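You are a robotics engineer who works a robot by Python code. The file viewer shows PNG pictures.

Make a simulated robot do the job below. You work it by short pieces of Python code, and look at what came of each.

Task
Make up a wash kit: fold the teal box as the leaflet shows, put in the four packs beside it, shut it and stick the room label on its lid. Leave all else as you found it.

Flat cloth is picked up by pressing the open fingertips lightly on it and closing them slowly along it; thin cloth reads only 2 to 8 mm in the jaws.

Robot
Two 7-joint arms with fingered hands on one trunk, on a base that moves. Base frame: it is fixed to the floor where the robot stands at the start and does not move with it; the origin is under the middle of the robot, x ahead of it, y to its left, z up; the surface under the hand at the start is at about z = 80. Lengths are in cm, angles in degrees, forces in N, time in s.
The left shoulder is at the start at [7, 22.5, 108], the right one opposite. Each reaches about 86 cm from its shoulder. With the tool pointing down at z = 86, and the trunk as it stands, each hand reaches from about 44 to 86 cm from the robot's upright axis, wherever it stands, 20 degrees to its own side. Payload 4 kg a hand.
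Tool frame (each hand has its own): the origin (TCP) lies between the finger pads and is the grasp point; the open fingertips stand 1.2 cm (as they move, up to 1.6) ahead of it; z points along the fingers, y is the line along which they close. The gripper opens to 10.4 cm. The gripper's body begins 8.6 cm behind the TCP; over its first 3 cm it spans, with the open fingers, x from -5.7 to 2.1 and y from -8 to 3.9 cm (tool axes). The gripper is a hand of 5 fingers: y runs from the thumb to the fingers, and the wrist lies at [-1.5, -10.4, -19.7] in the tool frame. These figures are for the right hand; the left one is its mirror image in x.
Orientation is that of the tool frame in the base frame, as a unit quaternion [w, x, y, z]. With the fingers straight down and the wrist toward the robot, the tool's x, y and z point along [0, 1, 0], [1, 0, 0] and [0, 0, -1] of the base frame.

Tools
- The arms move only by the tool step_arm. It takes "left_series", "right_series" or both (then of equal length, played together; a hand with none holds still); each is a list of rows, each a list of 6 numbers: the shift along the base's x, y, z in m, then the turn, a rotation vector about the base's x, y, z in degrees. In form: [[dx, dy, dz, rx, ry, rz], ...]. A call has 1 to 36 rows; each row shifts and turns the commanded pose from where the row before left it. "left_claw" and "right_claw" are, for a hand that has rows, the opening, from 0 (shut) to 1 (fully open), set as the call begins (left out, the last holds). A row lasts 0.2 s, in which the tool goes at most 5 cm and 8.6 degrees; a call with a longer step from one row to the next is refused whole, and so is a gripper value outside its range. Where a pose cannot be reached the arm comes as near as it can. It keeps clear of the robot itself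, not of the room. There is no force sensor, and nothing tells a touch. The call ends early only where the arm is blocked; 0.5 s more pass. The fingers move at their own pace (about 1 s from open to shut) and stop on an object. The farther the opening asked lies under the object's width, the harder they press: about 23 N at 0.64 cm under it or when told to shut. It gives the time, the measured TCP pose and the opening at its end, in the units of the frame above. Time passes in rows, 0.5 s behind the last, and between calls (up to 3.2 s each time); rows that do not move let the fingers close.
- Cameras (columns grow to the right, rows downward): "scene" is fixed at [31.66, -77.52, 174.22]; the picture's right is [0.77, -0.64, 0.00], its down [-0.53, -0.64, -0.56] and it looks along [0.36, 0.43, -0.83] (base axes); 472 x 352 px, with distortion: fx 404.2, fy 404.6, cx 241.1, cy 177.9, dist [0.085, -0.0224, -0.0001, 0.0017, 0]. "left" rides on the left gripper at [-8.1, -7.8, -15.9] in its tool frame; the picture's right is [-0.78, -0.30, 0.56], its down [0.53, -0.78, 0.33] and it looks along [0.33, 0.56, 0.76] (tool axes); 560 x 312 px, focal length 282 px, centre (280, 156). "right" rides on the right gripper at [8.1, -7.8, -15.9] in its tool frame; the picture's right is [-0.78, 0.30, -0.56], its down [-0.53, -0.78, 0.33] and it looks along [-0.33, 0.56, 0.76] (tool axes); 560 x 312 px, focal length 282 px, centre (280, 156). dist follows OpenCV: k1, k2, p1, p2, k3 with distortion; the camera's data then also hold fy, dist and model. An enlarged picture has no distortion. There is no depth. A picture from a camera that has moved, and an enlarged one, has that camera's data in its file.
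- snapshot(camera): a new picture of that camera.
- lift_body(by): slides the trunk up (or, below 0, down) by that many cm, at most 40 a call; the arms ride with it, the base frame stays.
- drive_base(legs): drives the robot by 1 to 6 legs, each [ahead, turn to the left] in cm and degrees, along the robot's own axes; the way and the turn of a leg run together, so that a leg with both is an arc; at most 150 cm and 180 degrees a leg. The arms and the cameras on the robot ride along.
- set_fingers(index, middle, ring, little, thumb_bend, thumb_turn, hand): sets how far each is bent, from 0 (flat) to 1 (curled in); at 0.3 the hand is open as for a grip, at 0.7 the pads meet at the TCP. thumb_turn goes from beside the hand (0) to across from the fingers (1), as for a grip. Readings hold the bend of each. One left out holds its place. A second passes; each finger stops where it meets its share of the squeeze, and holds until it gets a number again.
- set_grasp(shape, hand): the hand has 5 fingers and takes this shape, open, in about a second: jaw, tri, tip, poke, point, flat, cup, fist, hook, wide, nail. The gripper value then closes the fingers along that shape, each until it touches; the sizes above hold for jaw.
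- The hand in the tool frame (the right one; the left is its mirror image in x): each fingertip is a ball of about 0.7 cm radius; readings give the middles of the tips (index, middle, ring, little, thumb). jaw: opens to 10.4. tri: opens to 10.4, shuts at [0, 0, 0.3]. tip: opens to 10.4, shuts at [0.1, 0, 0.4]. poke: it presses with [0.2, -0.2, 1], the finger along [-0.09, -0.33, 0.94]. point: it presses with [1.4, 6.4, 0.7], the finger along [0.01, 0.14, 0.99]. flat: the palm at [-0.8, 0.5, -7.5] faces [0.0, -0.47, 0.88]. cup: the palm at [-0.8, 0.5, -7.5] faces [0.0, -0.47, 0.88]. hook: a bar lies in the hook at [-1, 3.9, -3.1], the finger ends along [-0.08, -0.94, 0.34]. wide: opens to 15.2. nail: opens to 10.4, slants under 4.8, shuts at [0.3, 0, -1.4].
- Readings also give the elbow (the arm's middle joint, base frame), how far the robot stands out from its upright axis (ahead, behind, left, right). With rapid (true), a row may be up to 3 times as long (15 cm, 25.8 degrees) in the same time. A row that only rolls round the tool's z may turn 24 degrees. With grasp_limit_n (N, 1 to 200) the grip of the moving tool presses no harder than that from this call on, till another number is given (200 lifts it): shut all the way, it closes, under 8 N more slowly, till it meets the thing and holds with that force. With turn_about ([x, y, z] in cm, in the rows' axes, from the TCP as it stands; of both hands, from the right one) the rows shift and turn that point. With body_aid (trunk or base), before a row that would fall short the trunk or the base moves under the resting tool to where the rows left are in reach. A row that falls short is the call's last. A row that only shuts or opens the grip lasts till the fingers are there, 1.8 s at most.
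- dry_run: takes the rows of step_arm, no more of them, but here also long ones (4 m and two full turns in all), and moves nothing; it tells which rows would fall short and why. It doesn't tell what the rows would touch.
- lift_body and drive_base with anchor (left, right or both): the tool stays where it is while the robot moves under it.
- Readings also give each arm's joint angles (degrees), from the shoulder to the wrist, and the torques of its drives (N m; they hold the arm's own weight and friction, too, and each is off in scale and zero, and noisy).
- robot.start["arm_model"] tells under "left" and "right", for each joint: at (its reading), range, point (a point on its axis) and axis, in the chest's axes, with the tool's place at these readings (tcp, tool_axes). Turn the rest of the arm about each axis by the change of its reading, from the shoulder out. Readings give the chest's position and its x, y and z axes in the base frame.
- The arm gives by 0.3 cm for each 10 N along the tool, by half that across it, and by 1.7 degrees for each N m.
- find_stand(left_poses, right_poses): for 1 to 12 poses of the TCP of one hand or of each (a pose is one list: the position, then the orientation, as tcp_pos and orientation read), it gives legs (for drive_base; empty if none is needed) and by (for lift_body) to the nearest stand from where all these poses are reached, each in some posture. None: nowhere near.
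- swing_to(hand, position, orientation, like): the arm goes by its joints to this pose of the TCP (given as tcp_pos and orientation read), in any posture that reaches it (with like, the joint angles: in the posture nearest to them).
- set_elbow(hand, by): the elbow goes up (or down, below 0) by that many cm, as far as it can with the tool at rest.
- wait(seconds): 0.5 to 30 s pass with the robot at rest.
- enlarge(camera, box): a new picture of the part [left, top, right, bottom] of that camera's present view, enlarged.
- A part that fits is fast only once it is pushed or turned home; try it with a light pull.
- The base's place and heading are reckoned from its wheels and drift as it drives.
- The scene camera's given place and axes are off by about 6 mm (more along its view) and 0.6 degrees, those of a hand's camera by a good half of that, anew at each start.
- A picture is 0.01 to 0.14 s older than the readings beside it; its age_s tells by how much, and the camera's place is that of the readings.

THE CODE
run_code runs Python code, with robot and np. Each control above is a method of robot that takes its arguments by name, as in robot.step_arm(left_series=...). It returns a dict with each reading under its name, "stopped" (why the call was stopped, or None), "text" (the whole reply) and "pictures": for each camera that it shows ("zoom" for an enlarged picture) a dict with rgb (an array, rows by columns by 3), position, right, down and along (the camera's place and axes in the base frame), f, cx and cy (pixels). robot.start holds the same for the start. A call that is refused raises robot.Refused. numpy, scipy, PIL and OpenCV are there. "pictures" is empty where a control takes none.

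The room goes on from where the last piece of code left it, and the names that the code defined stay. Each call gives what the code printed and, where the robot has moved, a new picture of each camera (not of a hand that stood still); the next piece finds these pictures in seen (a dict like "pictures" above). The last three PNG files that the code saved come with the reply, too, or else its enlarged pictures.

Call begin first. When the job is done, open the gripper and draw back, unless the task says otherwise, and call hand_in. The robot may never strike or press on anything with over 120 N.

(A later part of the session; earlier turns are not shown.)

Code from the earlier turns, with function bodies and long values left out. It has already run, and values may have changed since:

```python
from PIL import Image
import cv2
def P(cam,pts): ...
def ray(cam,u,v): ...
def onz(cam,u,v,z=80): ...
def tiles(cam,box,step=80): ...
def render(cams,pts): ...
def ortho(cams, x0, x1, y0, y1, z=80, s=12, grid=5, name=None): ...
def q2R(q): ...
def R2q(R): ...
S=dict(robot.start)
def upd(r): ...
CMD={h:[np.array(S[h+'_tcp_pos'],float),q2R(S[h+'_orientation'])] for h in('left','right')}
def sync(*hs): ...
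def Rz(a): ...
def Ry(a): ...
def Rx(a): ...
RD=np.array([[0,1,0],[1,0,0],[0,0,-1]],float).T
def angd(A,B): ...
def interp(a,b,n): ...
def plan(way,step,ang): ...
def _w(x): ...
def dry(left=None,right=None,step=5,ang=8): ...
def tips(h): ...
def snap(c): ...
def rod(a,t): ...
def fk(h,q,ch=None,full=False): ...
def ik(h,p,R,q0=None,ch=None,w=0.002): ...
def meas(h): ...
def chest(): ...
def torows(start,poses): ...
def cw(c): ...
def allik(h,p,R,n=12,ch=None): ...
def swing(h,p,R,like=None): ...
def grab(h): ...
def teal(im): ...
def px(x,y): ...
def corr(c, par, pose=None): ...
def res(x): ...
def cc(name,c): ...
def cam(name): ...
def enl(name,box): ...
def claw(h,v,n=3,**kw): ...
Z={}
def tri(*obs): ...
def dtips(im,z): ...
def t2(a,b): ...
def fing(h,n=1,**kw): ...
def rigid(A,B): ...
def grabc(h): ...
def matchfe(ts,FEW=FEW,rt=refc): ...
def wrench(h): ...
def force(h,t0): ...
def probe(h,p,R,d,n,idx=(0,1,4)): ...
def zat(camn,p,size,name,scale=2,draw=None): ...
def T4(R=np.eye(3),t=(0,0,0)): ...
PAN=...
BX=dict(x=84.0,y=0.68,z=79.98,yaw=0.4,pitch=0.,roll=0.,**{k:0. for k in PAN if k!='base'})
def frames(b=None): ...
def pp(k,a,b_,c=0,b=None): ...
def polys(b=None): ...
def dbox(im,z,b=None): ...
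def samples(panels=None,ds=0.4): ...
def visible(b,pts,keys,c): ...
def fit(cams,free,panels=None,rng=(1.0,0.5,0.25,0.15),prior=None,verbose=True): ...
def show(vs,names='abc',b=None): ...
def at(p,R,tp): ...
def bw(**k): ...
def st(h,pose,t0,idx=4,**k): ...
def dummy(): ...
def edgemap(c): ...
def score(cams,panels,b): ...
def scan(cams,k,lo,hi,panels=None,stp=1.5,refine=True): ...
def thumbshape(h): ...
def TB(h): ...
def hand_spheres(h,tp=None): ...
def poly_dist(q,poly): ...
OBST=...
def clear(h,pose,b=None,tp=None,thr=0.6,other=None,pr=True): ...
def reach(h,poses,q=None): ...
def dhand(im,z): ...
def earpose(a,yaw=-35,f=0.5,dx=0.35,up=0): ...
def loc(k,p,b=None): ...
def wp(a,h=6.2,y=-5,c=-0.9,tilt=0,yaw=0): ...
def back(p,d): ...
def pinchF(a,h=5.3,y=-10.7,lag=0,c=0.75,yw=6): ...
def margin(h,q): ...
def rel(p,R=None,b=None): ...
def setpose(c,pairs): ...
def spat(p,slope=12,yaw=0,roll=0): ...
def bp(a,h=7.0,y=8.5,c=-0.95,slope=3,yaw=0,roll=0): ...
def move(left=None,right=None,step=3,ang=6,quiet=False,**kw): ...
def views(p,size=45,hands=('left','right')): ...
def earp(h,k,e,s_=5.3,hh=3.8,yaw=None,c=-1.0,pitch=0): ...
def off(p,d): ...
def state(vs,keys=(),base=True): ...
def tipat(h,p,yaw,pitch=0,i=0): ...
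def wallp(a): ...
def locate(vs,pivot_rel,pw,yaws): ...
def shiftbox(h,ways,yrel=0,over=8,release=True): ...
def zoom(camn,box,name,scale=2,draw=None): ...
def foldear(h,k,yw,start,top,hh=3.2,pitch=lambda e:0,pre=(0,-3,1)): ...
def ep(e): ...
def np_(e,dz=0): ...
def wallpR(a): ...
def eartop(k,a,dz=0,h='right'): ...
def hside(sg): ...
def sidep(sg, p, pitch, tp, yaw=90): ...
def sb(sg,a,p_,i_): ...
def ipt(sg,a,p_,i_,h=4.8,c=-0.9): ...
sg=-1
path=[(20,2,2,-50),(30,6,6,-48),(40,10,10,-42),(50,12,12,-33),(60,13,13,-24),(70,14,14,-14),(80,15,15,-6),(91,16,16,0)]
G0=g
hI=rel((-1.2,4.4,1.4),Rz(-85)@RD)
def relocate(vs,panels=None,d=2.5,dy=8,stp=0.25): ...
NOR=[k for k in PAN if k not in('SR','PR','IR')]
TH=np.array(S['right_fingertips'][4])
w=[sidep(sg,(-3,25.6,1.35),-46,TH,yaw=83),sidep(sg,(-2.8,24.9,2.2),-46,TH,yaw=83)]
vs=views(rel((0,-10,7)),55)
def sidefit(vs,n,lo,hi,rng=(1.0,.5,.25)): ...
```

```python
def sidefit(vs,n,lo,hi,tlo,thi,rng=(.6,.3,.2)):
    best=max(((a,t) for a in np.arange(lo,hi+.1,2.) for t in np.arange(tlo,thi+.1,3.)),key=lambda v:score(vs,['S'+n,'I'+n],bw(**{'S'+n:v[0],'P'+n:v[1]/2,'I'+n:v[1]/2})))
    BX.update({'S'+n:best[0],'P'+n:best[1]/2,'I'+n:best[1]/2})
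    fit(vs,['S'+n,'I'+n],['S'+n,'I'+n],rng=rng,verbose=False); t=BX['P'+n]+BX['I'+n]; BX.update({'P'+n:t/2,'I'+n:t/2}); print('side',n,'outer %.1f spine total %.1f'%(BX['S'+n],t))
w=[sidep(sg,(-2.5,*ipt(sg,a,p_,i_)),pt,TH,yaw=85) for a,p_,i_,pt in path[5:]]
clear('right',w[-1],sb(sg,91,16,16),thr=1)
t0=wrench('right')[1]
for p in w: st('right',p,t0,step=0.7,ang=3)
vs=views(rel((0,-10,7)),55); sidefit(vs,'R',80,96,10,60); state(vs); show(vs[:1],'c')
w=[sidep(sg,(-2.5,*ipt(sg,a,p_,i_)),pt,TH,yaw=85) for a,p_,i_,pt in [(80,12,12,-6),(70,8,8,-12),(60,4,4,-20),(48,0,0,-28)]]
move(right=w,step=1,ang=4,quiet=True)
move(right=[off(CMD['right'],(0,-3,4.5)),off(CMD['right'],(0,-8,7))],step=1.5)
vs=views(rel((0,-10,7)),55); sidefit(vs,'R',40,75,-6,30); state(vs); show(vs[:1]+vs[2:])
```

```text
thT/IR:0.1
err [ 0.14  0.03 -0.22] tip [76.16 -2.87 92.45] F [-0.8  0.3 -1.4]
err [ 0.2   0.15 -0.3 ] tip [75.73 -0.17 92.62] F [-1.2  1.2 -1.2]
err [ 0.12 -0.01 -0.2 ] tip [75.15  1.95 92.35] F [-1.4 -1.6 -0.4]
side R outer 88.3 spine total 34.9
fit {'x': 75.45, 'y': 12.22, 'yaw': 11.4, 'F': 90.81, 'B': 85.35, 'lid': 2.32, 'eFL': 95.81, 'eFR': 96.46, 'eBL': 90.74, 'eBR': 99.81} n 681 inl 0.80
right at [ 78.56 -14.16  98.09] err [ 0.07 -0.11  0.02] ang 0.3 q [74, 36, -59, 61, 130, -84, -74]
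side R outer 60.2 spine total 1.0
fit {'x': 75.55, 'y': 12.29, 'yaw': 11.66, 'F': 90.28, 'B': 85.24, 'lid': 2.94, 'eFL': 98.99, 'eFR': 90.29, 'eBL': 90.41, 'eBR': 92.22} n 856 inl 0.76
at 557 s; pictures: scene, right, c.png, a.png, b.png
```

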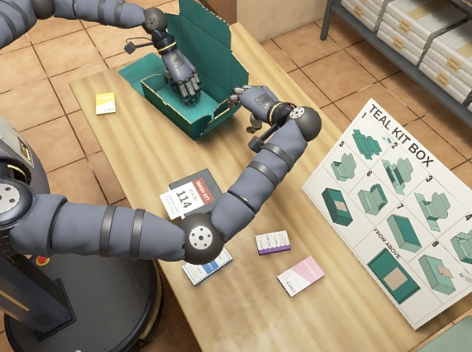

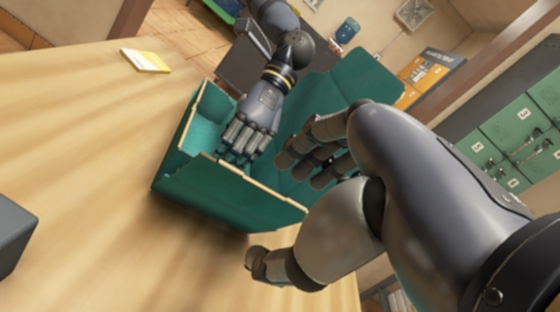

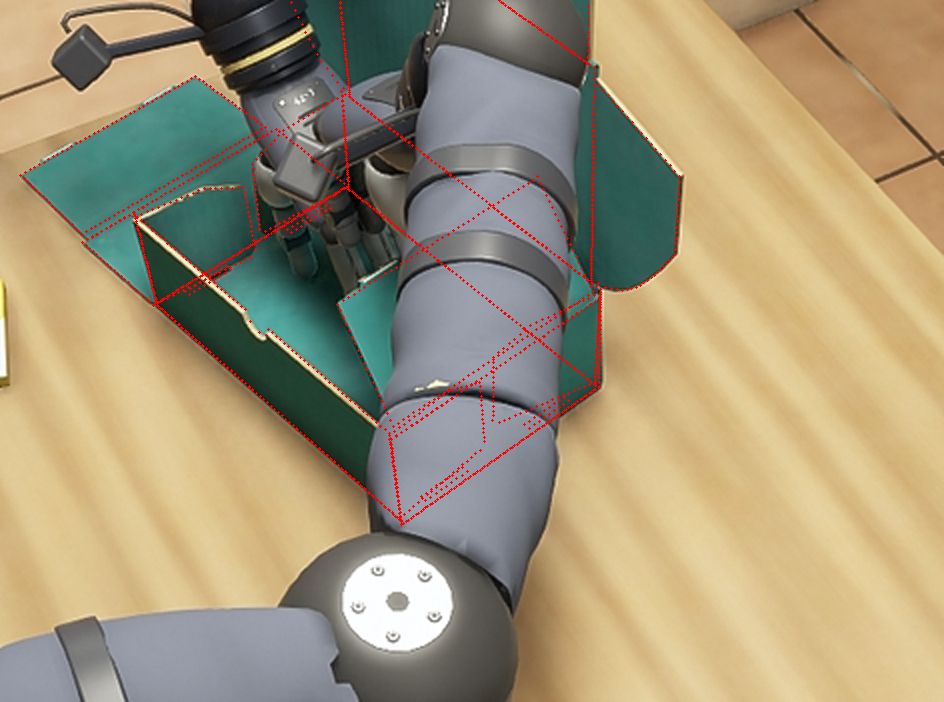

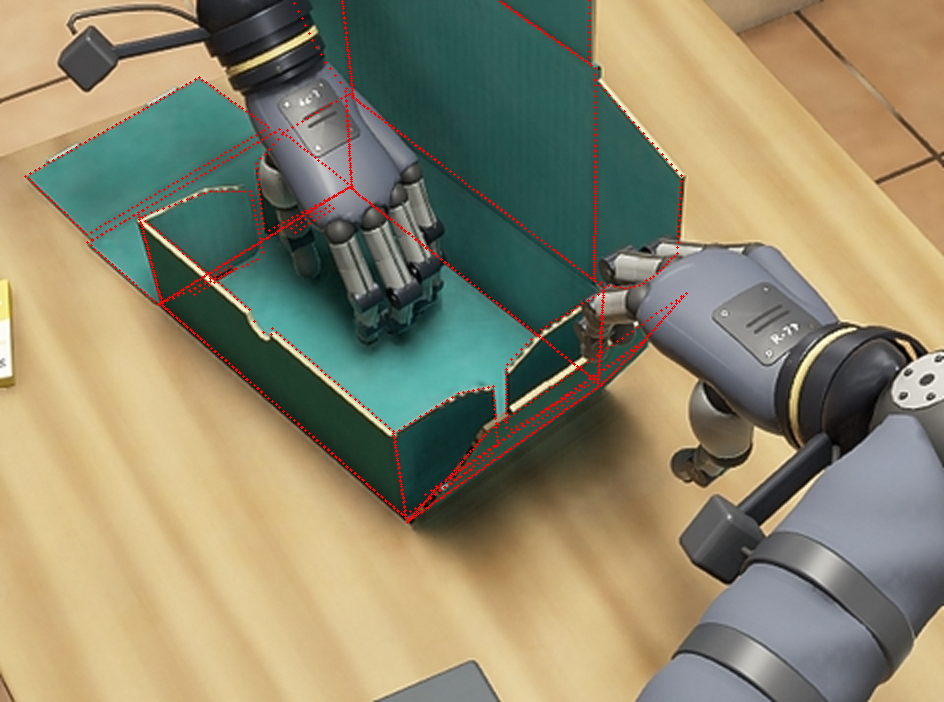

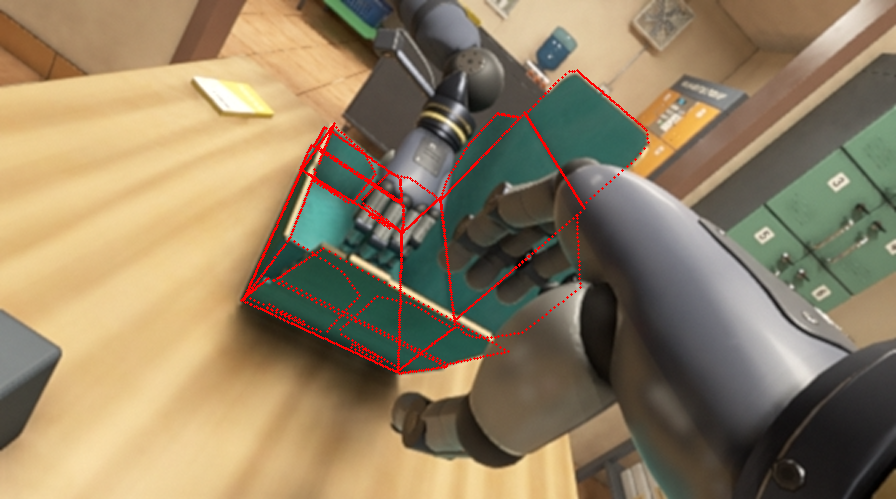

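```python
def jawtips(h,v):
    y=0.78+5.17*v; m=1 if h=='right' else -1
    return np.array([[0.6*m,y,0.38],[-1.1*m,y,0.42],[-2.7*m,y+0.08,0],[-4.2*m,y+0.2,-1.25],[0,-y-0.05,0.27]])
def rollpose(sg,a,t,hh,zt,xr=-1.5,pitch=None,v=None,wall=13.05,yaw=90,c=-1.0):
    fo,fz=ipt(sg,a,t/2,t/2,h=hh,c=c)
    if pitch is None:
        d=np.hypot(wall-fo,fz-zt); pitch=-np.degrees(np.arctan2(fz-zt,wall-fo))-1; v=(d-1.61)/10.34
    y=0.78+5.17*v
    return sidep(sg,(xr,fo,fz),pitch,(0,y,0.4),yaw=yaw),v,pitch
ROLL=[(56,0,4.6,None,-48,.55),(65,4,4.6,None,-48,.55),(75,12,4.8,None,-47,.55),(85,22,5,None,-46,.55),(91,32,5,None,-45,.55),(91,46,5,None,-43,.55),
      (91,60,5,6.7,None,None),(91,75,5,6.4,None,None),(91,90,5,6.0,None,None),(91,105,5,5.5,None,None),(91,120,5,5.2,None,None),(91,135,4.8,4.8,None,None),(91,150,4.4,4.3,None,None),(91,165,3.9,4.1,None,None),(91,178,3.6,4.0,None,None)]
def rp(sg,i,**k):
    a,t,hh,zt,pt,v=ROLL[i]; return rollpose(sg,a,t,hh,zt,pitch=pt,v=v,**k)
for i,(a,t,*_) in enumerate(ROLL):
    p,v,pt=rp(sg,i); print(a,t,'v %.2f pitch %.0f'%(v,pt),end=' '); clear('right',p,sb(sg,max(a,60),t/2,t/2),tp=jawtips('right',v),thr=0.45)
reach('right',[rp(sg,i)[0] for i in(0,4,8,14)]); clear('right',off(rp(sg,0)[0],(0,-2.5,0)),thr=1)
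```

```text
56 0 v 0.55 pitch -48 wrist/leaf2:-0.2 mid2/IR:-0.1 mid3/IR:-0.1 rin3/IR:0.2 rin2/IR:0.2 ind2/IR:0.4 ind3/IR:0.4
65 4 v 0.55 pitch -48 mid2/IR:-0.7 mid3/IR:-0.7 rin3/IR:-0.3 rin2/IR:-0.3 ind2/IR:-0.2 ind3/IR:-0.2 indT/IR:0.2 midT/IR:0.2 wrist/leaf2:0.2 rinT/IR:0.3
75 12 v 0.55 pitch -47 mid2/IR:-0.0 mid3/IR:-0.0 indT/IR:0.2 midT/IR:0.2 ind3/IR:0.3 rin3/IR:0.4 ind2/IR:0.4 rinT/IR:0.4 rin2/IR:0.4
85 22 v 0.55 pitch -46 indT/IR:0.2 midT/IR:0.2
91 32 v 0.55 pitch -45 indT/IR:0.2 midT/IR:0.2
91 46 v 0.55 pitch -43 indT/IR:0.2 midT/IR:0.2
91 60 v 0.53 pitch -43 indT/IR:0.2 midT/IR:0.2 thT/SR:0.3
91 75 v 0.55 pitch -33 indT/IR:0.2 midT/IR:0.2 thT/SR:0.3
91 90 v 0.54 pitch -25 indT/IR:0.2 midT/IR:0.2 thT/SR:0.3
91 105 v 0.52 pitch -18 thT/SR:0.2 indT/IR:0.2 midT/IR:0.2
91 120 v 0.48 pitch -10 thT/SR:0.2 indT/IR:0.2 midT/IR:0.2
91 135 v 0.40 pitch -4 thT/SR:0.2 indT/IR:0.2 midT/IR:0.2
91 150 v 0.30 pitch -2 thT/SR:0.2 indT/IR:0.2 midT/IR:0.2 rinT/IR:0.4
91 165 v 0.20 pitch -1 thT/SR:0.2 indT/IR:0.2 midT/IR:0.2 rinT/IR:0.3
91 178 v 0.12 pitch -1 thT/SR:0.2 indT/IR:0.2 midT/IR:0.2 rinT/IR:0.3 litT/IR:0.4
  ik [ 58.  18. -34.  35. 122. -98. -94.] e 0.0 a 0.0 elbow [ 54. -32.  96.]
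  ik [ 54.  14. -35.  55. 117. -85. -80.] e 0.0 a 0.0 elbow [ 53. -30.  94.]
  ik [ 60.  16. -50.  62. 108. -77. -71.] e 0.0 a 0.0 elbow [ 54. -30.  97.]
  ik [ 71.  16. -69.  64.  99. -75. -61.] e 0.0 a 0.0 elbow [ 56. -30. 102.]
wrist/leaf2:-0.7
at 557 s; pictures: none, as the robot has not moved
```

```python
OBST['leaf2']=((91.5,-75,79),(110,-30.5,91)); OBST['leaf3']=((95,-75,79),(110,-30.5,107))
p0=rp(sg,0,xr=-2)[0]
move(right=[off(p0,(0,-3,6.5)),off(p0,(0,-3,0)),p0],step=1.5,ang=5)
t0=wrench('right')[1]
move(right=[rp(sg,i,xr=-2)[0] for i in range(1,6)],step=0.7,ang=3); print(force('right',t0))
for i in(6,7,8): st('right',rp(sg,i,xr=-2)[0],t0,step=0.6,ang=3)
print(np.array([loc('base',t) for t in tips('right')]))
vs=views(rel((0,-8,7)),50); sidefit(vs,'R',80,96,70,110); state(vs); show(vs)
```

```text
right at [ 78.49 -10.49  87.43] err [ 0.29 -0.03 -0.22] ang 0.5 q [61, 23, -52, 37, 139, -93, -97]
right at [76.06  0.5  90.04] err [ 0.12  0.   -0.1 ] ang 0.6 q [61, 22, -57, 58, 135, -74, -85]
[-1.65 -2.58  1.09]
err [ 0.37  0.05 -0.19] tip [76.64 -0.91 86.5 ] F [-0.9 -3.   1.4]
err [ 0.35  0.1  -0.09] tip [76.62 -0.8  86.34] F [-1.2 -1.6  1.9]
err [ 0.31  0.21 -0.15] tip [76.6  -0.71 85.8 ] F [-1.7 -0.9  0.8]
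[[ -2.29  -6.41   8.77]
 [ -0.48  -6.35   8.83]
 [  1.03  -6.45   9.24]
 [  2.51  -6.8   10.43]
 [ -1.61 -12.95   5.82]]
side R outer 91.4 spine total 91.7
fit {'x': 75.42, 'y': 12.24, 'yaw': 11.4, 'F': 90.86, 'B': 83.95, 'lid': 4.12, 'eFL': 98.95, 'eFR': 90.18, 'eBL': 90.68, 'eBR': 99.5} n 754 inl 0.76
at 568 s; pictures: scene, right, a.png, b.png, c.png
```

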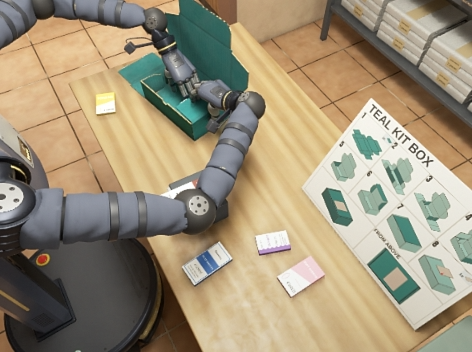

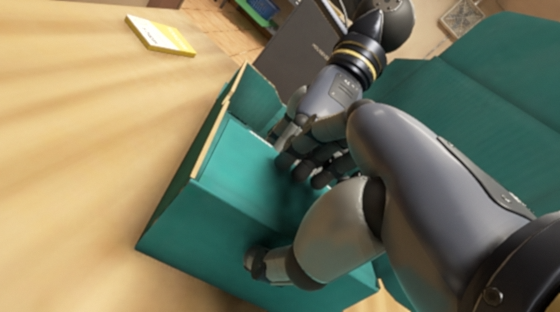

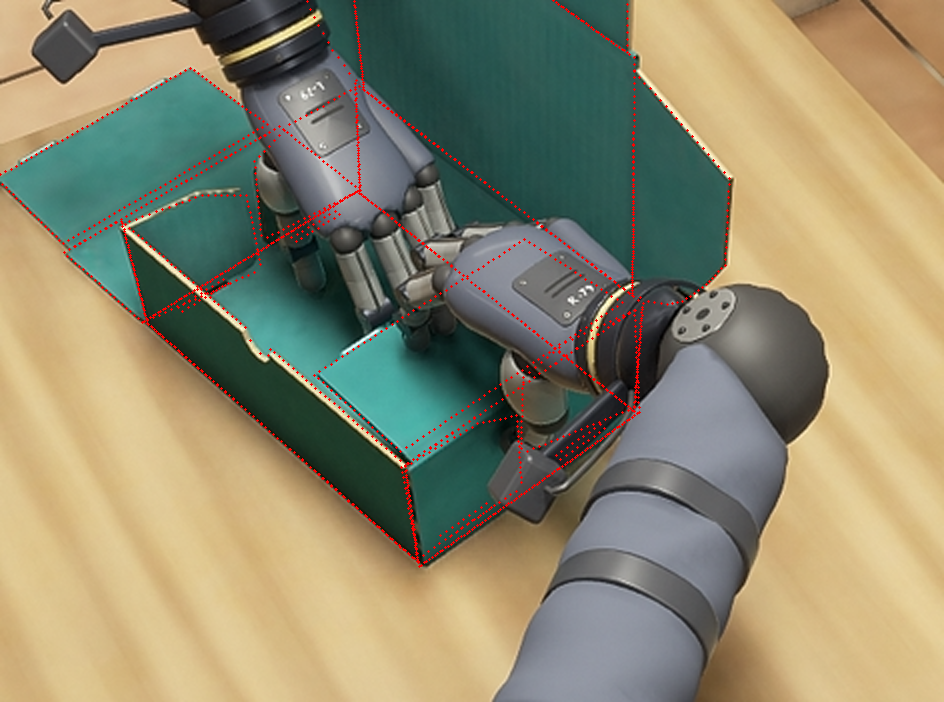

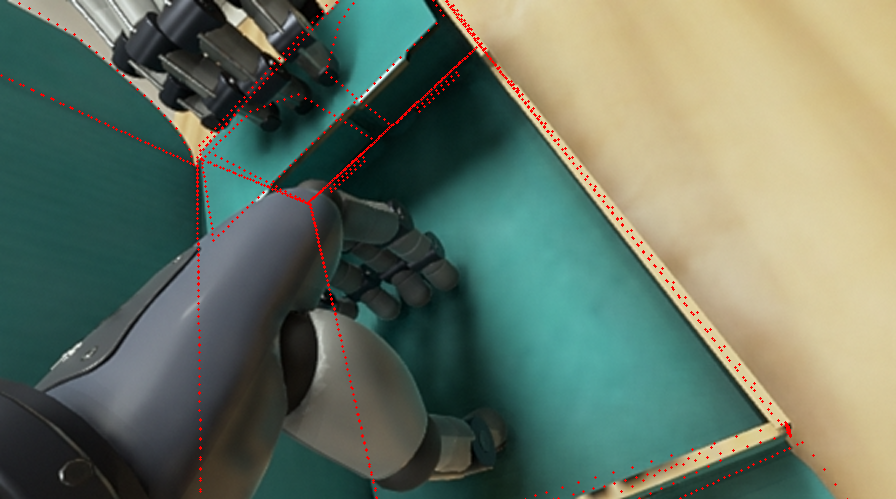

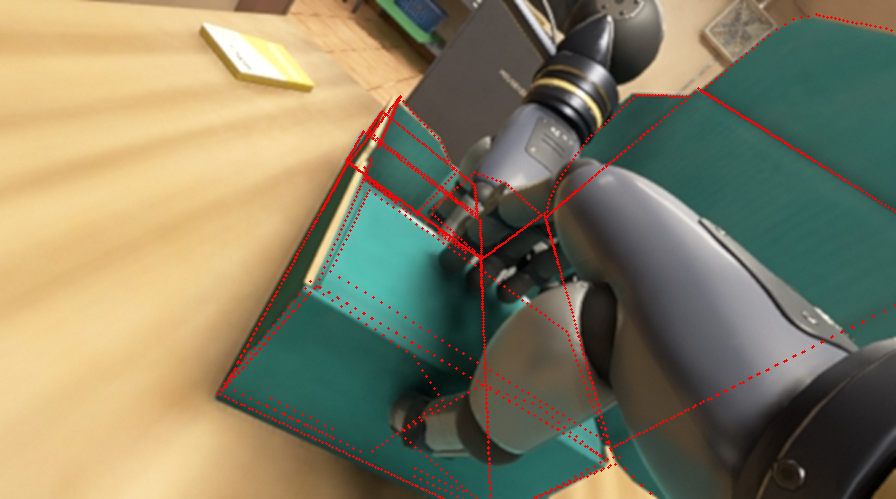

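```python
def rollstep(sg,i,t0,xr=-2,lim=25,**k):
    h=hside(sg); p,v,pt=rp(sg,i,xr=xr,**k)
    move(**{h:p,h+'_claw':float(v)},step=0.35,ang=2.5,quiet=True,grasp_limit_n=lim)
    T=np.array([loc('base',t) for t in tips(h)])
    print(ROLL[i][1],'v %.2f'%v,'w',S[h+'_grip_width'],'out',np.abs(T[[0,1,2,4],1]),'z',T[[0,1,2,4],2],'F',np.round(force(h,t0),1))
for i in(9,10,11,12): rollstep(sg,i,t0)
vs=views(rel((0,-8,7)),50); sidefit(vs,'R',80,96,120,170); state(vs); show(vs[:1]); zat('left',rel((0,-10,3)),24,'b.png',scale=1.6);
```

```text
105 v 0.52 w 4.71 out [ 7.1   6.83  7.3  12.74] z [7.29 7.44 7.65 5.63] F [-1.2 -3.2  2.2]
120 v 0.48 w 4.89 out [ 6.85  6.62  7.22 13.17] z [6.2  6.2  6.48 5.19] F [-3.4  0.2  0.4]
135 v 0.40 w 4.27 out [ 7.53  7.33  7.62 12.93] z [5.16 5.23 5.41 4.91] F [-4.3 -1.1  2. ]
150 v 0.30 w 3.09 out [ 8.99  8.78  8.66 12.79] z [4.36 4.48 4.74 4.38] F [-4.  -5.6  2.7]
side R outer 86.2 spine total 124.3
fit {'x': 75.46, 'y': 12.23, 'yaw': 11.45, 'F': 90.7, 'B': 83.47, 'lid': 5.17, 'eFL': 97.75, 'eFR': 88.38, 'eBL': 90.48, 'eBR': 667.15} n 538 inl 0.83
at 572 s; pictures: scene, right, a.png, b.png
```

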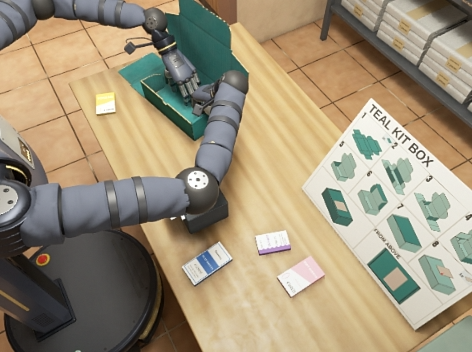

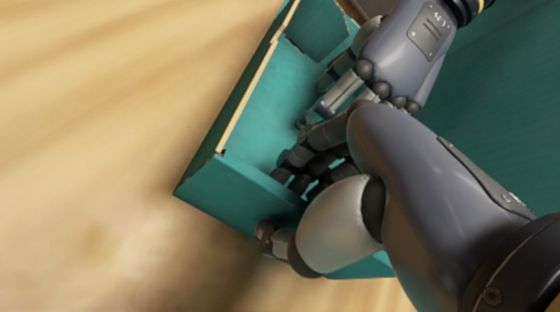

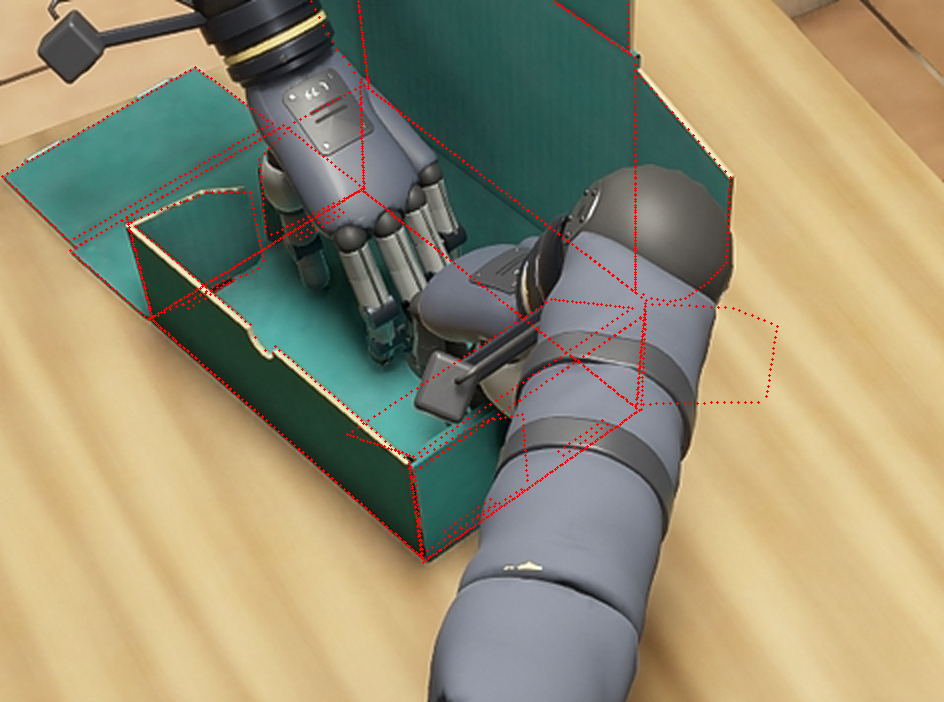

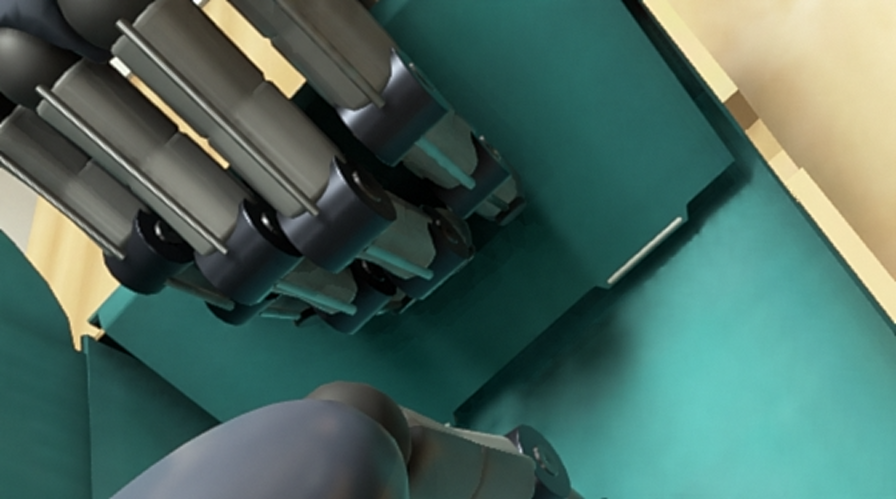

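```python
BX.update(eBR=90,SR=91,PR=78,IR=78)
rollstep(sg,13,t0,wall=13.15)
zat('left',rel((-2,-10,2)),16,'a.png',scale=1.5)
rollstep(sg,14,t0,wall=13.15)
zat('left',rel((-2,-10,2)),16,'b.png',scale=1.5);
```

```text
165 v 0.21 w 2.24 out [ 9.66  9.56  9.46 12.88] z [4.03 4.18 4.6  4.24] F [-2.8 -2.6  3.7]
178 v 0.13 w 2.03 out [ 9.76  9.75  9.81 12.8 ] z [4.18 4.28 4.7  4.48] F [-2.9  2.2  2.3]
at 574 s; pictures: scene, right, a.png, b.png
```

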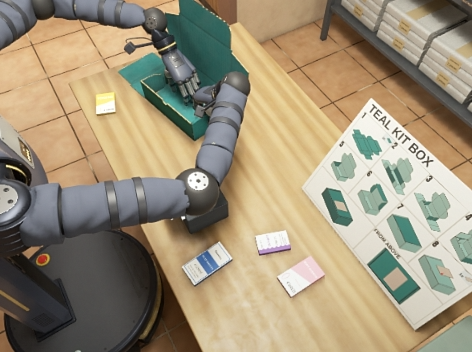

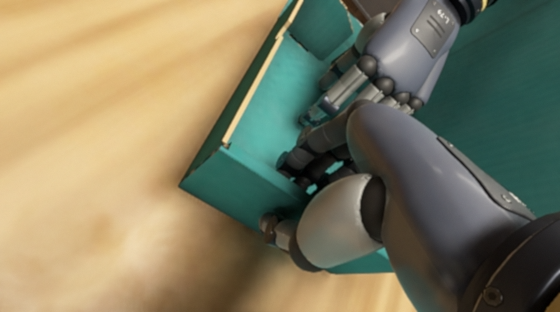

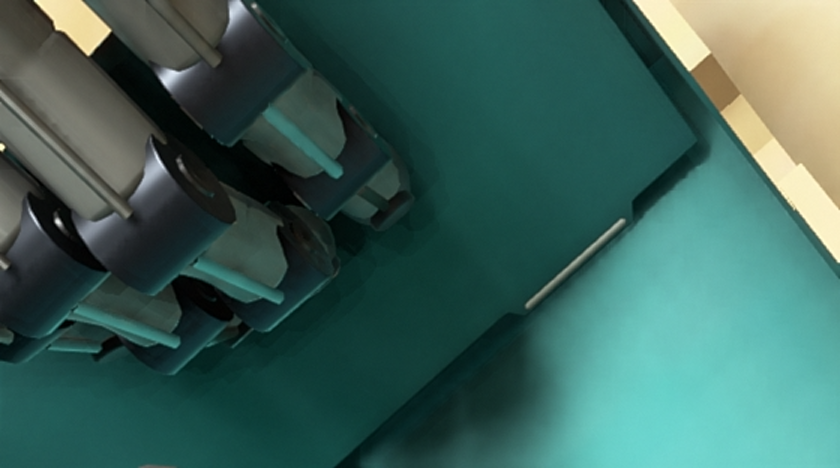

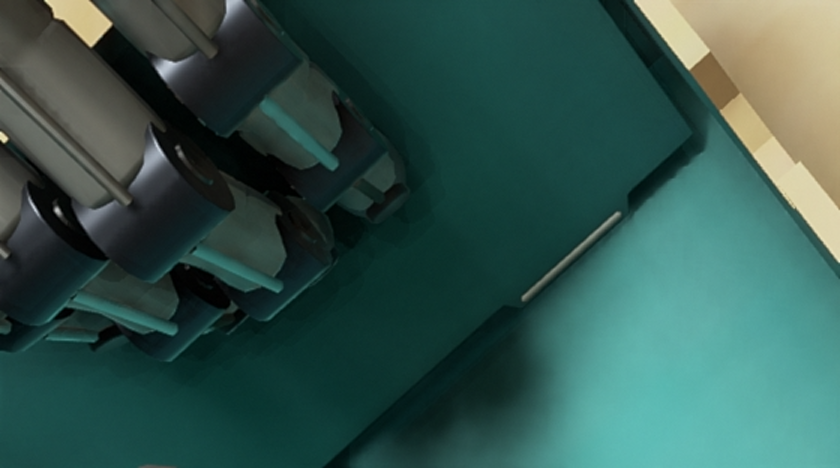

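```python
for uv in((523,299),(620,214),(691,133),(507,305)):
    print([loc('base',onz(Z['b'],*uv,79.98+z)) for z in(0,0.15,0.35)])
zat('right',rel((-6,-11.7,7.5)),7,'a.png',scale=1.6,draw=dbox)
zat('scene',rel((-6,-11.7,6)),12,'c.png',scale=1.6);
print(S['right_fingertips'],S['right_bend'])
```

```text
[array([-2.56, -9.29,  0.  ]), array([-2.6 , -9.11,  0.15]), array([-2.66, -8.85,  0.35])]
[array([-4.93, -9.27,  0.  ]), array([-4.95, -9.08,  0.15]), array([-4.98, -8.83,  0.35])]
[array([-6.78, -9.64,  0.  ]), array([-6.79, -9.45,  0.15]), array([-6.79, -9.2 ,  0.35])]
[array([-2.23, -9.48,  0.  ]), array([-2.28, -9.29,  0.15]), array([-2.34, -9.03,  0.35])]
[[0.6, 1.74, 0.42], [-1.16, 1.74, 0.34], [-2.73, 1.68, -0.07], [-4.32, 1.63, -1.19], [-0.17, -1.3, 0.05]] [0.63, 0.63, 0.63, 0.65, 0.63, 1.0]
at 574 s; pictures: a.png, c.png
```

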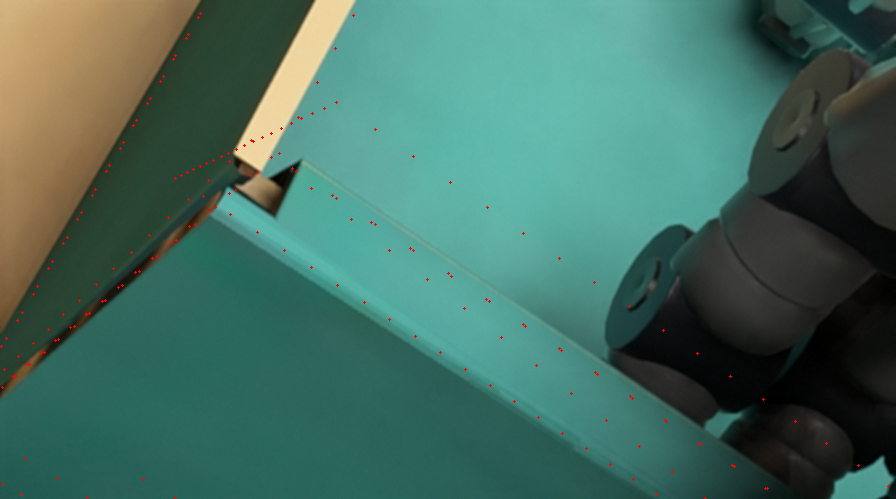

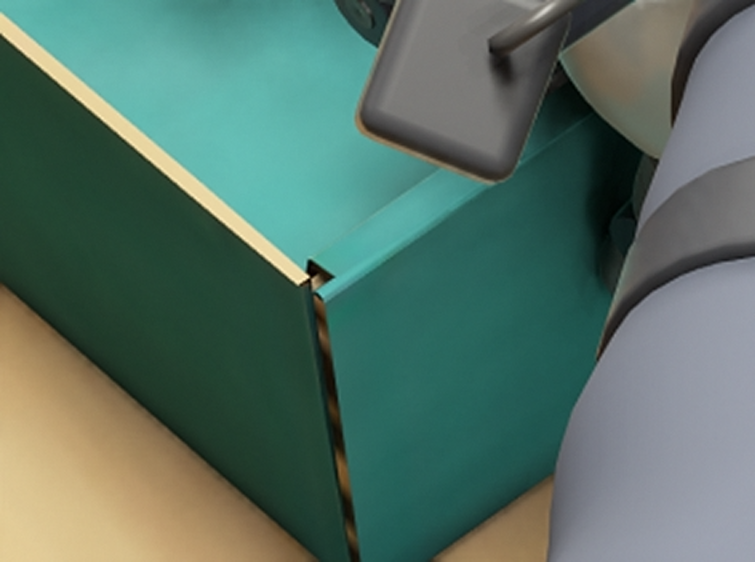

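```python
def sidestate(sg,t0):
    h=hside(sg); T=np.array([loc('base',t) for t in tips(h)])
    print('w',S[h+'_grip_width'],'out',np.abs(T[[0,1,2,4],1]),'z',T[[0,1,2,4],2],'F',np.round(force(h,t0),1))
def tiltabout(sg,deg,d=(0,0,0)):
    h=hside(sg); p,R=CMD[h]; tp=np.array(S[h+'_fingertips'][4]); w=p+R@tp
    return off(at(w,R@Rx(deg),tp),d)
p=tiltabout(sg,-5); print((p[0]+p[1]@np.array(S['right_fingertips'][1]))-(CMD['right'][0]+CMD['right'][1]@np.array(S['right_fingertips'][1])))
sgn=-1 if ((p[0]+p[1]@np.array(S['right_fingertips'][1]))-(CMD['right'][0]+CMD['right'][1]@np.array(S['right_fingertips'][1])))[2]>0 else 1
ims=[]
for j in range(3):
    move(right=tiltabout(sg,4*sgn),ang=2,quiet=True); sidestate(sg,t0)
    ims.append(zat('left',rel((-3,-10,1)),10,None,scale=1)['rgb'])
Image.fromarray(np.hstack(ims)).save('a.png')
```

```text
[-0.    0.01  0.27]
w 1.97 out [ 9.9   9.86  9.98 12.9 ] z [4.21 4.32 4.72 4.27] F [-3.5  2.3  0.4]
w 1.96 out [ 9.98  9.94  9.99 12.98] z [4.37 4.47 4.87 4.23] F [-3.2  1.2  1. ]
w 1.91 out [ 9.9  10.04 10.05 12.98] z [4.6  4.61 5.05 4.2 ] F [-3.9  1.7 -1.2]
at 576 s; pictures: scene, right, a.png
```

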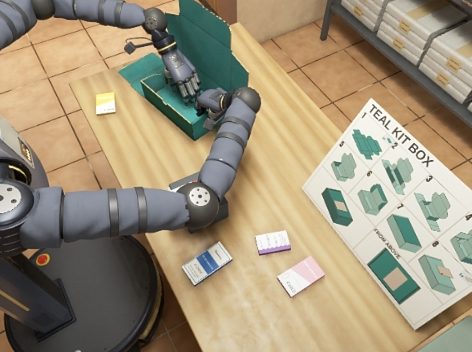

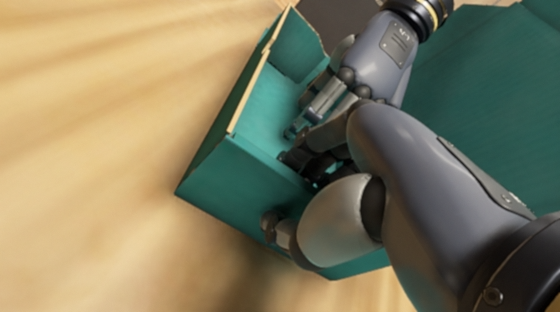

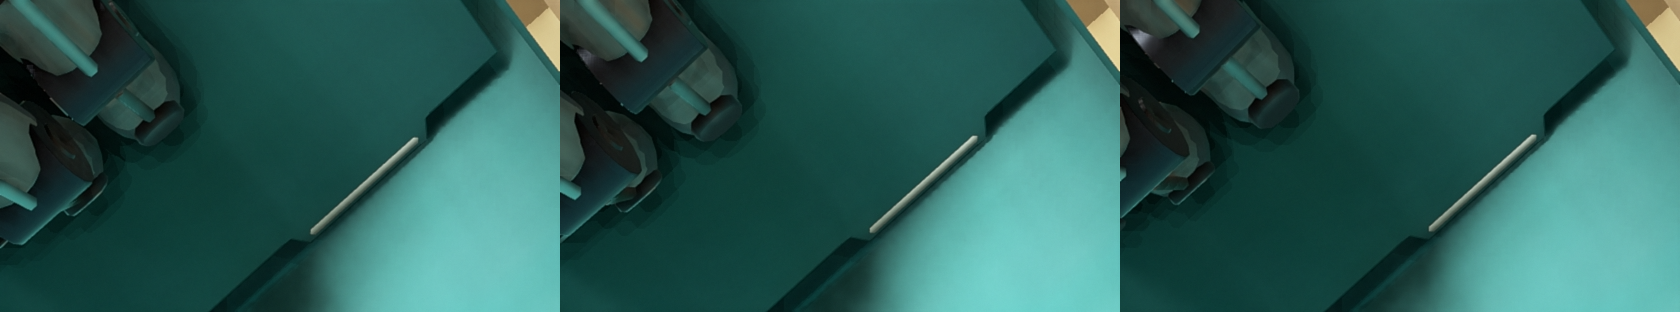

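```python
for n,a,b_ in(('inner',(302,160),(313,260)),('outer',(275,215),(334,277)),('wall',(228,188),(314,292)),('Fcorner',(258,172),(310,279))):
    p,e=tri(('a',*a),('c',*b_)); print(n,loc('base',p),'%.2f'%e)
zat('right',rel((-7,-11.7,6.5)),5,'a.png',scale=1.6)
zat('scene',rel((-7.5,-11.7,5)),14,'c.png',scale=2)
zat('left',rel((-5,-10,3.5)),14,'b.png',scale=1.6);
```

```text
inner [ -7.45 -11.95   7.81] 0.02
outer [ -7.45 -12.5    7.86] 0.04
wall [ -7.82 -12.45   7.75] 0.05
Fcorner [ -7.67 -12.16   7.7 ] 0.04
at 576 s; pictures: a.png, c.png, b.png
```

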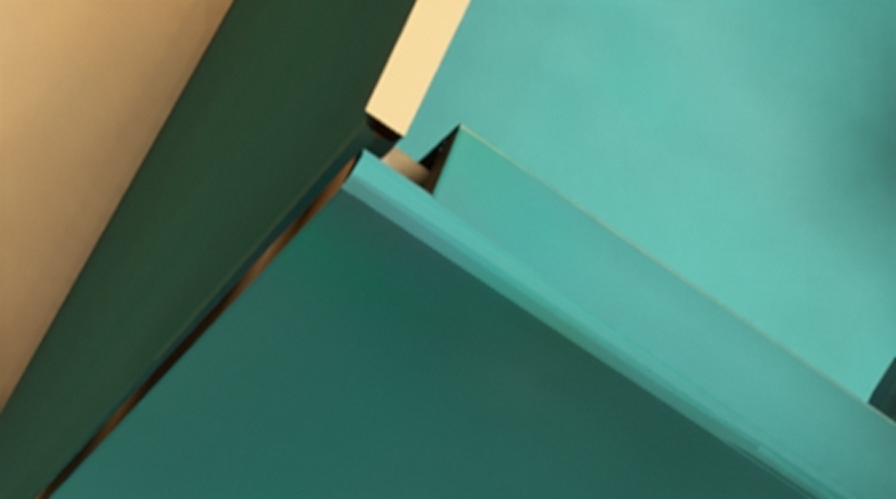

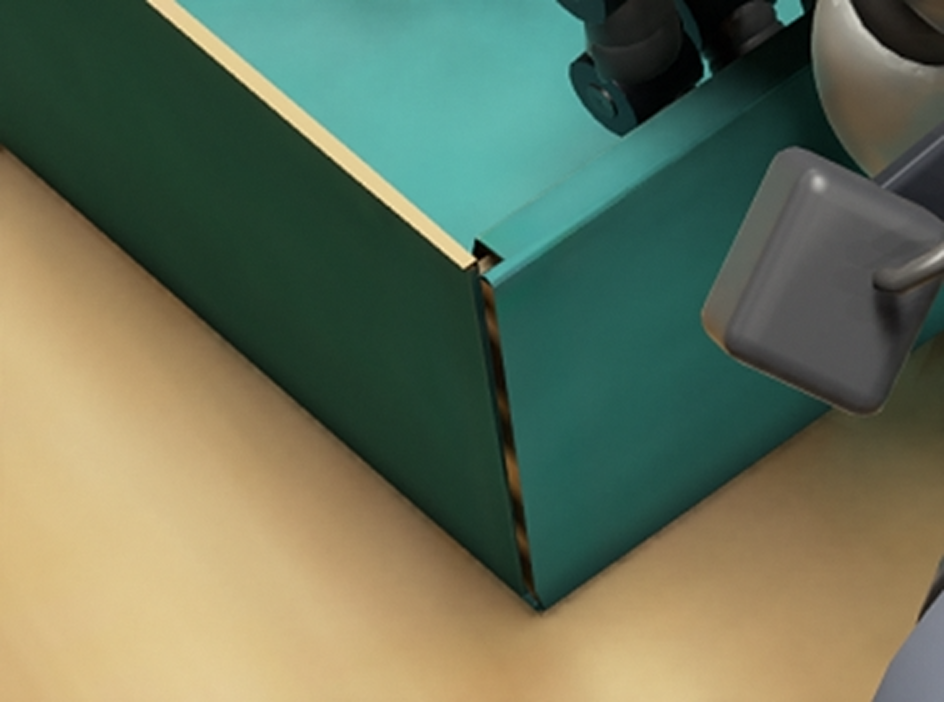

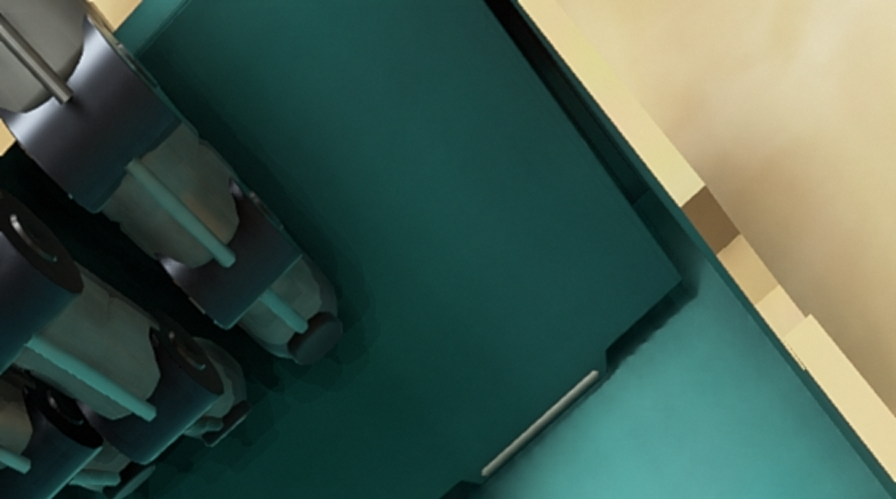

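```python
def pinchpose(sg,out,z,xr=-2,pitch=0): return sidep(sg,(xr,out,z),pitch,(0,0,0.35))
move(right=pinchpose(sg,11.2,4.2),right_claw=0.27,step=0.4,ang=3,quiet=True); sidestate(sg,t0)
clear('right',pinchpose(sg,11.0,2.0),sb(sg,91,88,70),thr=0.5)
move(right=pinchpose(sg,10.9,2.0),step=0.5,quiet=True); sidestate(sg,t0)
ims=[zat('left',rel((-3,-10,1.5)),12,None,scale=1)['rgb']]
move(right=pinchpose(sg,11.3,2.0),right_claw=0.15,step=0.1,quiet=True,grasp_limit_n=30); sidestate(sg,t0)
ims.append(zat('left',rel((-3,-10,1.5)),12,None,scale=1)['rgb'])
move(right=pinchpose(sg,11.6,2.0),right_claw=0.0,step=0.08,quiet=True); sidestate(sg,t0)
ims.append(zat('left',rel((-3,-10,1.5)),12,None,scale=1)['rgb'])
Image.fromarray(np.hstack(ims)).save('a.png')
```

```text
w 3.02 out [ 9.15  9.14  9.38 13.05] z [3.98 4.1  4.41 4.28] F [-2.8 -0.4 -1. ]
indT/IR:-0.6 rinT/IR:-0.6 midT/IR:-0.5 litT/IR:-0.2 thT/SR:-0.1 thT/eFR:-0.0 rin3/IR:0.4 ind3/IR:0.4
w 2.62 out [ 8.59  8.65  8.73 13.01] z [1.79 1.8  2.21 1.86] F [-3.8  0.4 -0.9]
w 1.87 out [ 9.85  9.72  9.8  12.88] z [1.89 1.97 2.25 2.04] F [-5.3 -1.8 -3.4]
w 1.44 out [10.29 10.19 10.11 12.78] z [1.87 1.91 2.31 2.03] F [-4.4 -2.3 -1.2]
at 582 s; pictures: scene, right, a.png
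```

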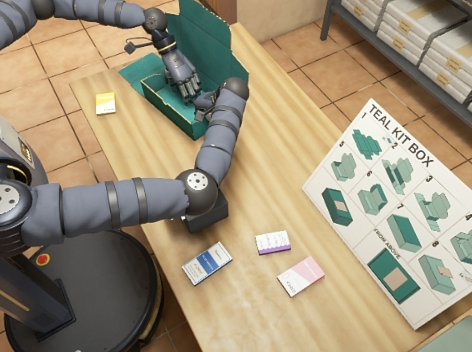

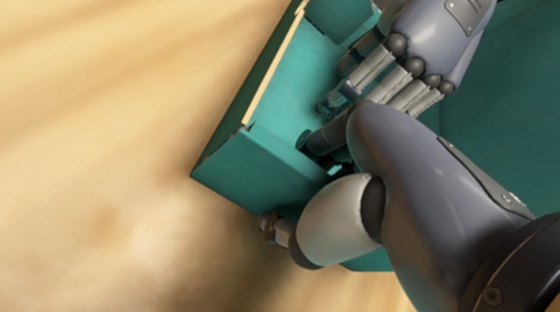

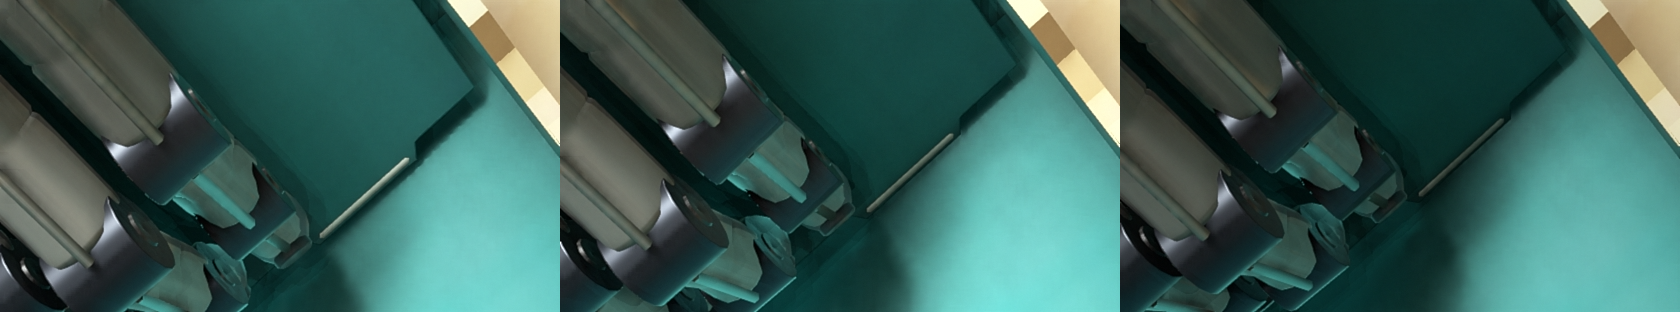

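```python
move(left=off(CMD['left'],(0,0,-0.8)),step=0.4,quiet=True)
ims=[]
for o,z in((11.9,2.0),(12.2,2.15),(11.7,2.0)):
    move(right=pinchpose(sg,o,z),step=0.1,quiet=True); sidestate(sg,t0)
    ims.append(zat('left',rel((-4.5,-10.8,0.8)),7,None,scale=1)['rgb'])
Image.fromarray(np.clip(np.hstack(ims)*1.8,0,255).astype(np.uint8)).save('a.png')
zat('right',rel((-7,-11.7,6.5)),6,'b.png',scale=1.3);
```

```text
w 0.92 out [10.96 10.88 10.82 12.82] z [1.72 1.73 2.11 1.86] F [-1.6 -1.2 -5.1]
w 0.8 out [10.85 10.77 10.73 12.75] z [1.76 1.73 2.14 1.89] F [-2.8  3.7 -8.1]
w 0.75 out [10.81 10.87 10.7  12.79] z [1.75 1.79 2.13 1.81] F [-1.4 -1.9 -5.1]
at 586 s; pictures: scene, right, a.png, b.png
```

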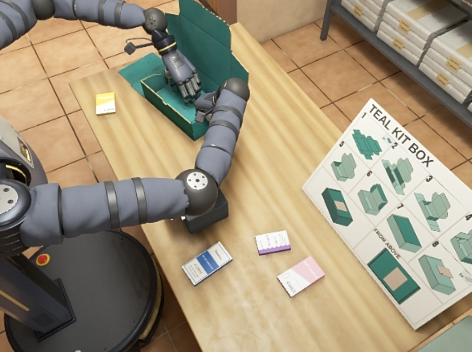

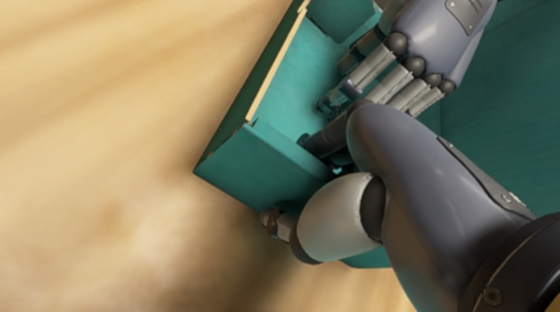

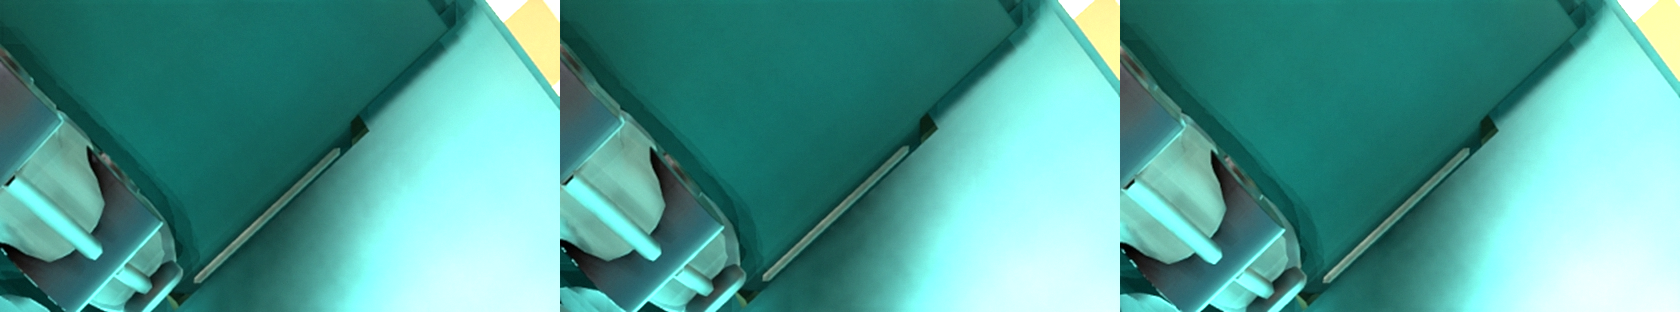

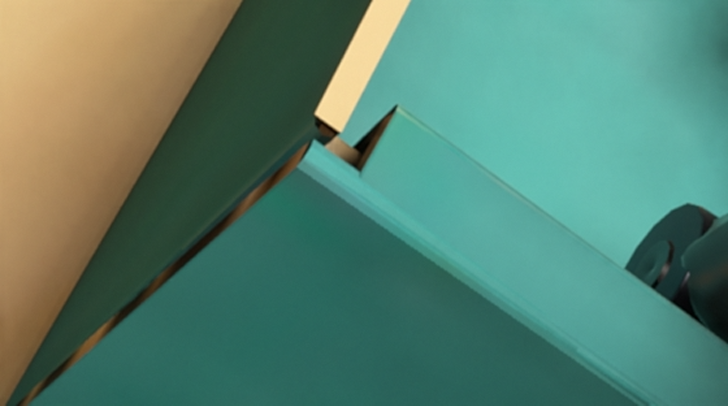

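```python
ims=[]
move(right=tiltabout(sg,-6*sgn,(0,0,-0.1)),ang=2,quiet=True); sidestate(sg,t0)
ims.append(zat('left',rel((-4.5,-10.8,0.8)),7,None,scale=1)['rgb'])
move(right=pinchpose(sg,11.3,2.0),right_claw=0.2,step=0.15,quiet=True); sidestate(sg,t0)
ims.append(zat('left',rel((-4.5,-10.8,0.8)),7,None,scale=1)['rgb'])
move(right=pinchpose(sg,11.3,2.0),right_claw=0.42,step=0.15,quiet=True); upd(robot.wait(seconds=1)); sidestate(sg,t0)
ims.append(zat('left',rel((-4.5,-10.8,0.8)),7,None,scale=1)['rgb'])
Image.fromarray(np.clip(np.hstack(ims)*1.8,0,255).astype(np.uint8)).save('a.png')
```

```text
w 0.69 out [10.9  10.8  10.69 12.82] z [1.7  1.72 2.11 1.97] F [-2.  -5.4 -0.3]
w 2.31 out [ 9.55  9.55  9.43 13.1 ] z [1.72 1.71 2.11 1.92] F [-3.9 -0.8 -0.8]
w 4.44 out [ 8.3   8.32  8.23 14.19] z [1.62 1.77 2.11 1.83] F [-3.6 -0.5 -0.8]
at 590 s; pictures: scene, right, a.png
```

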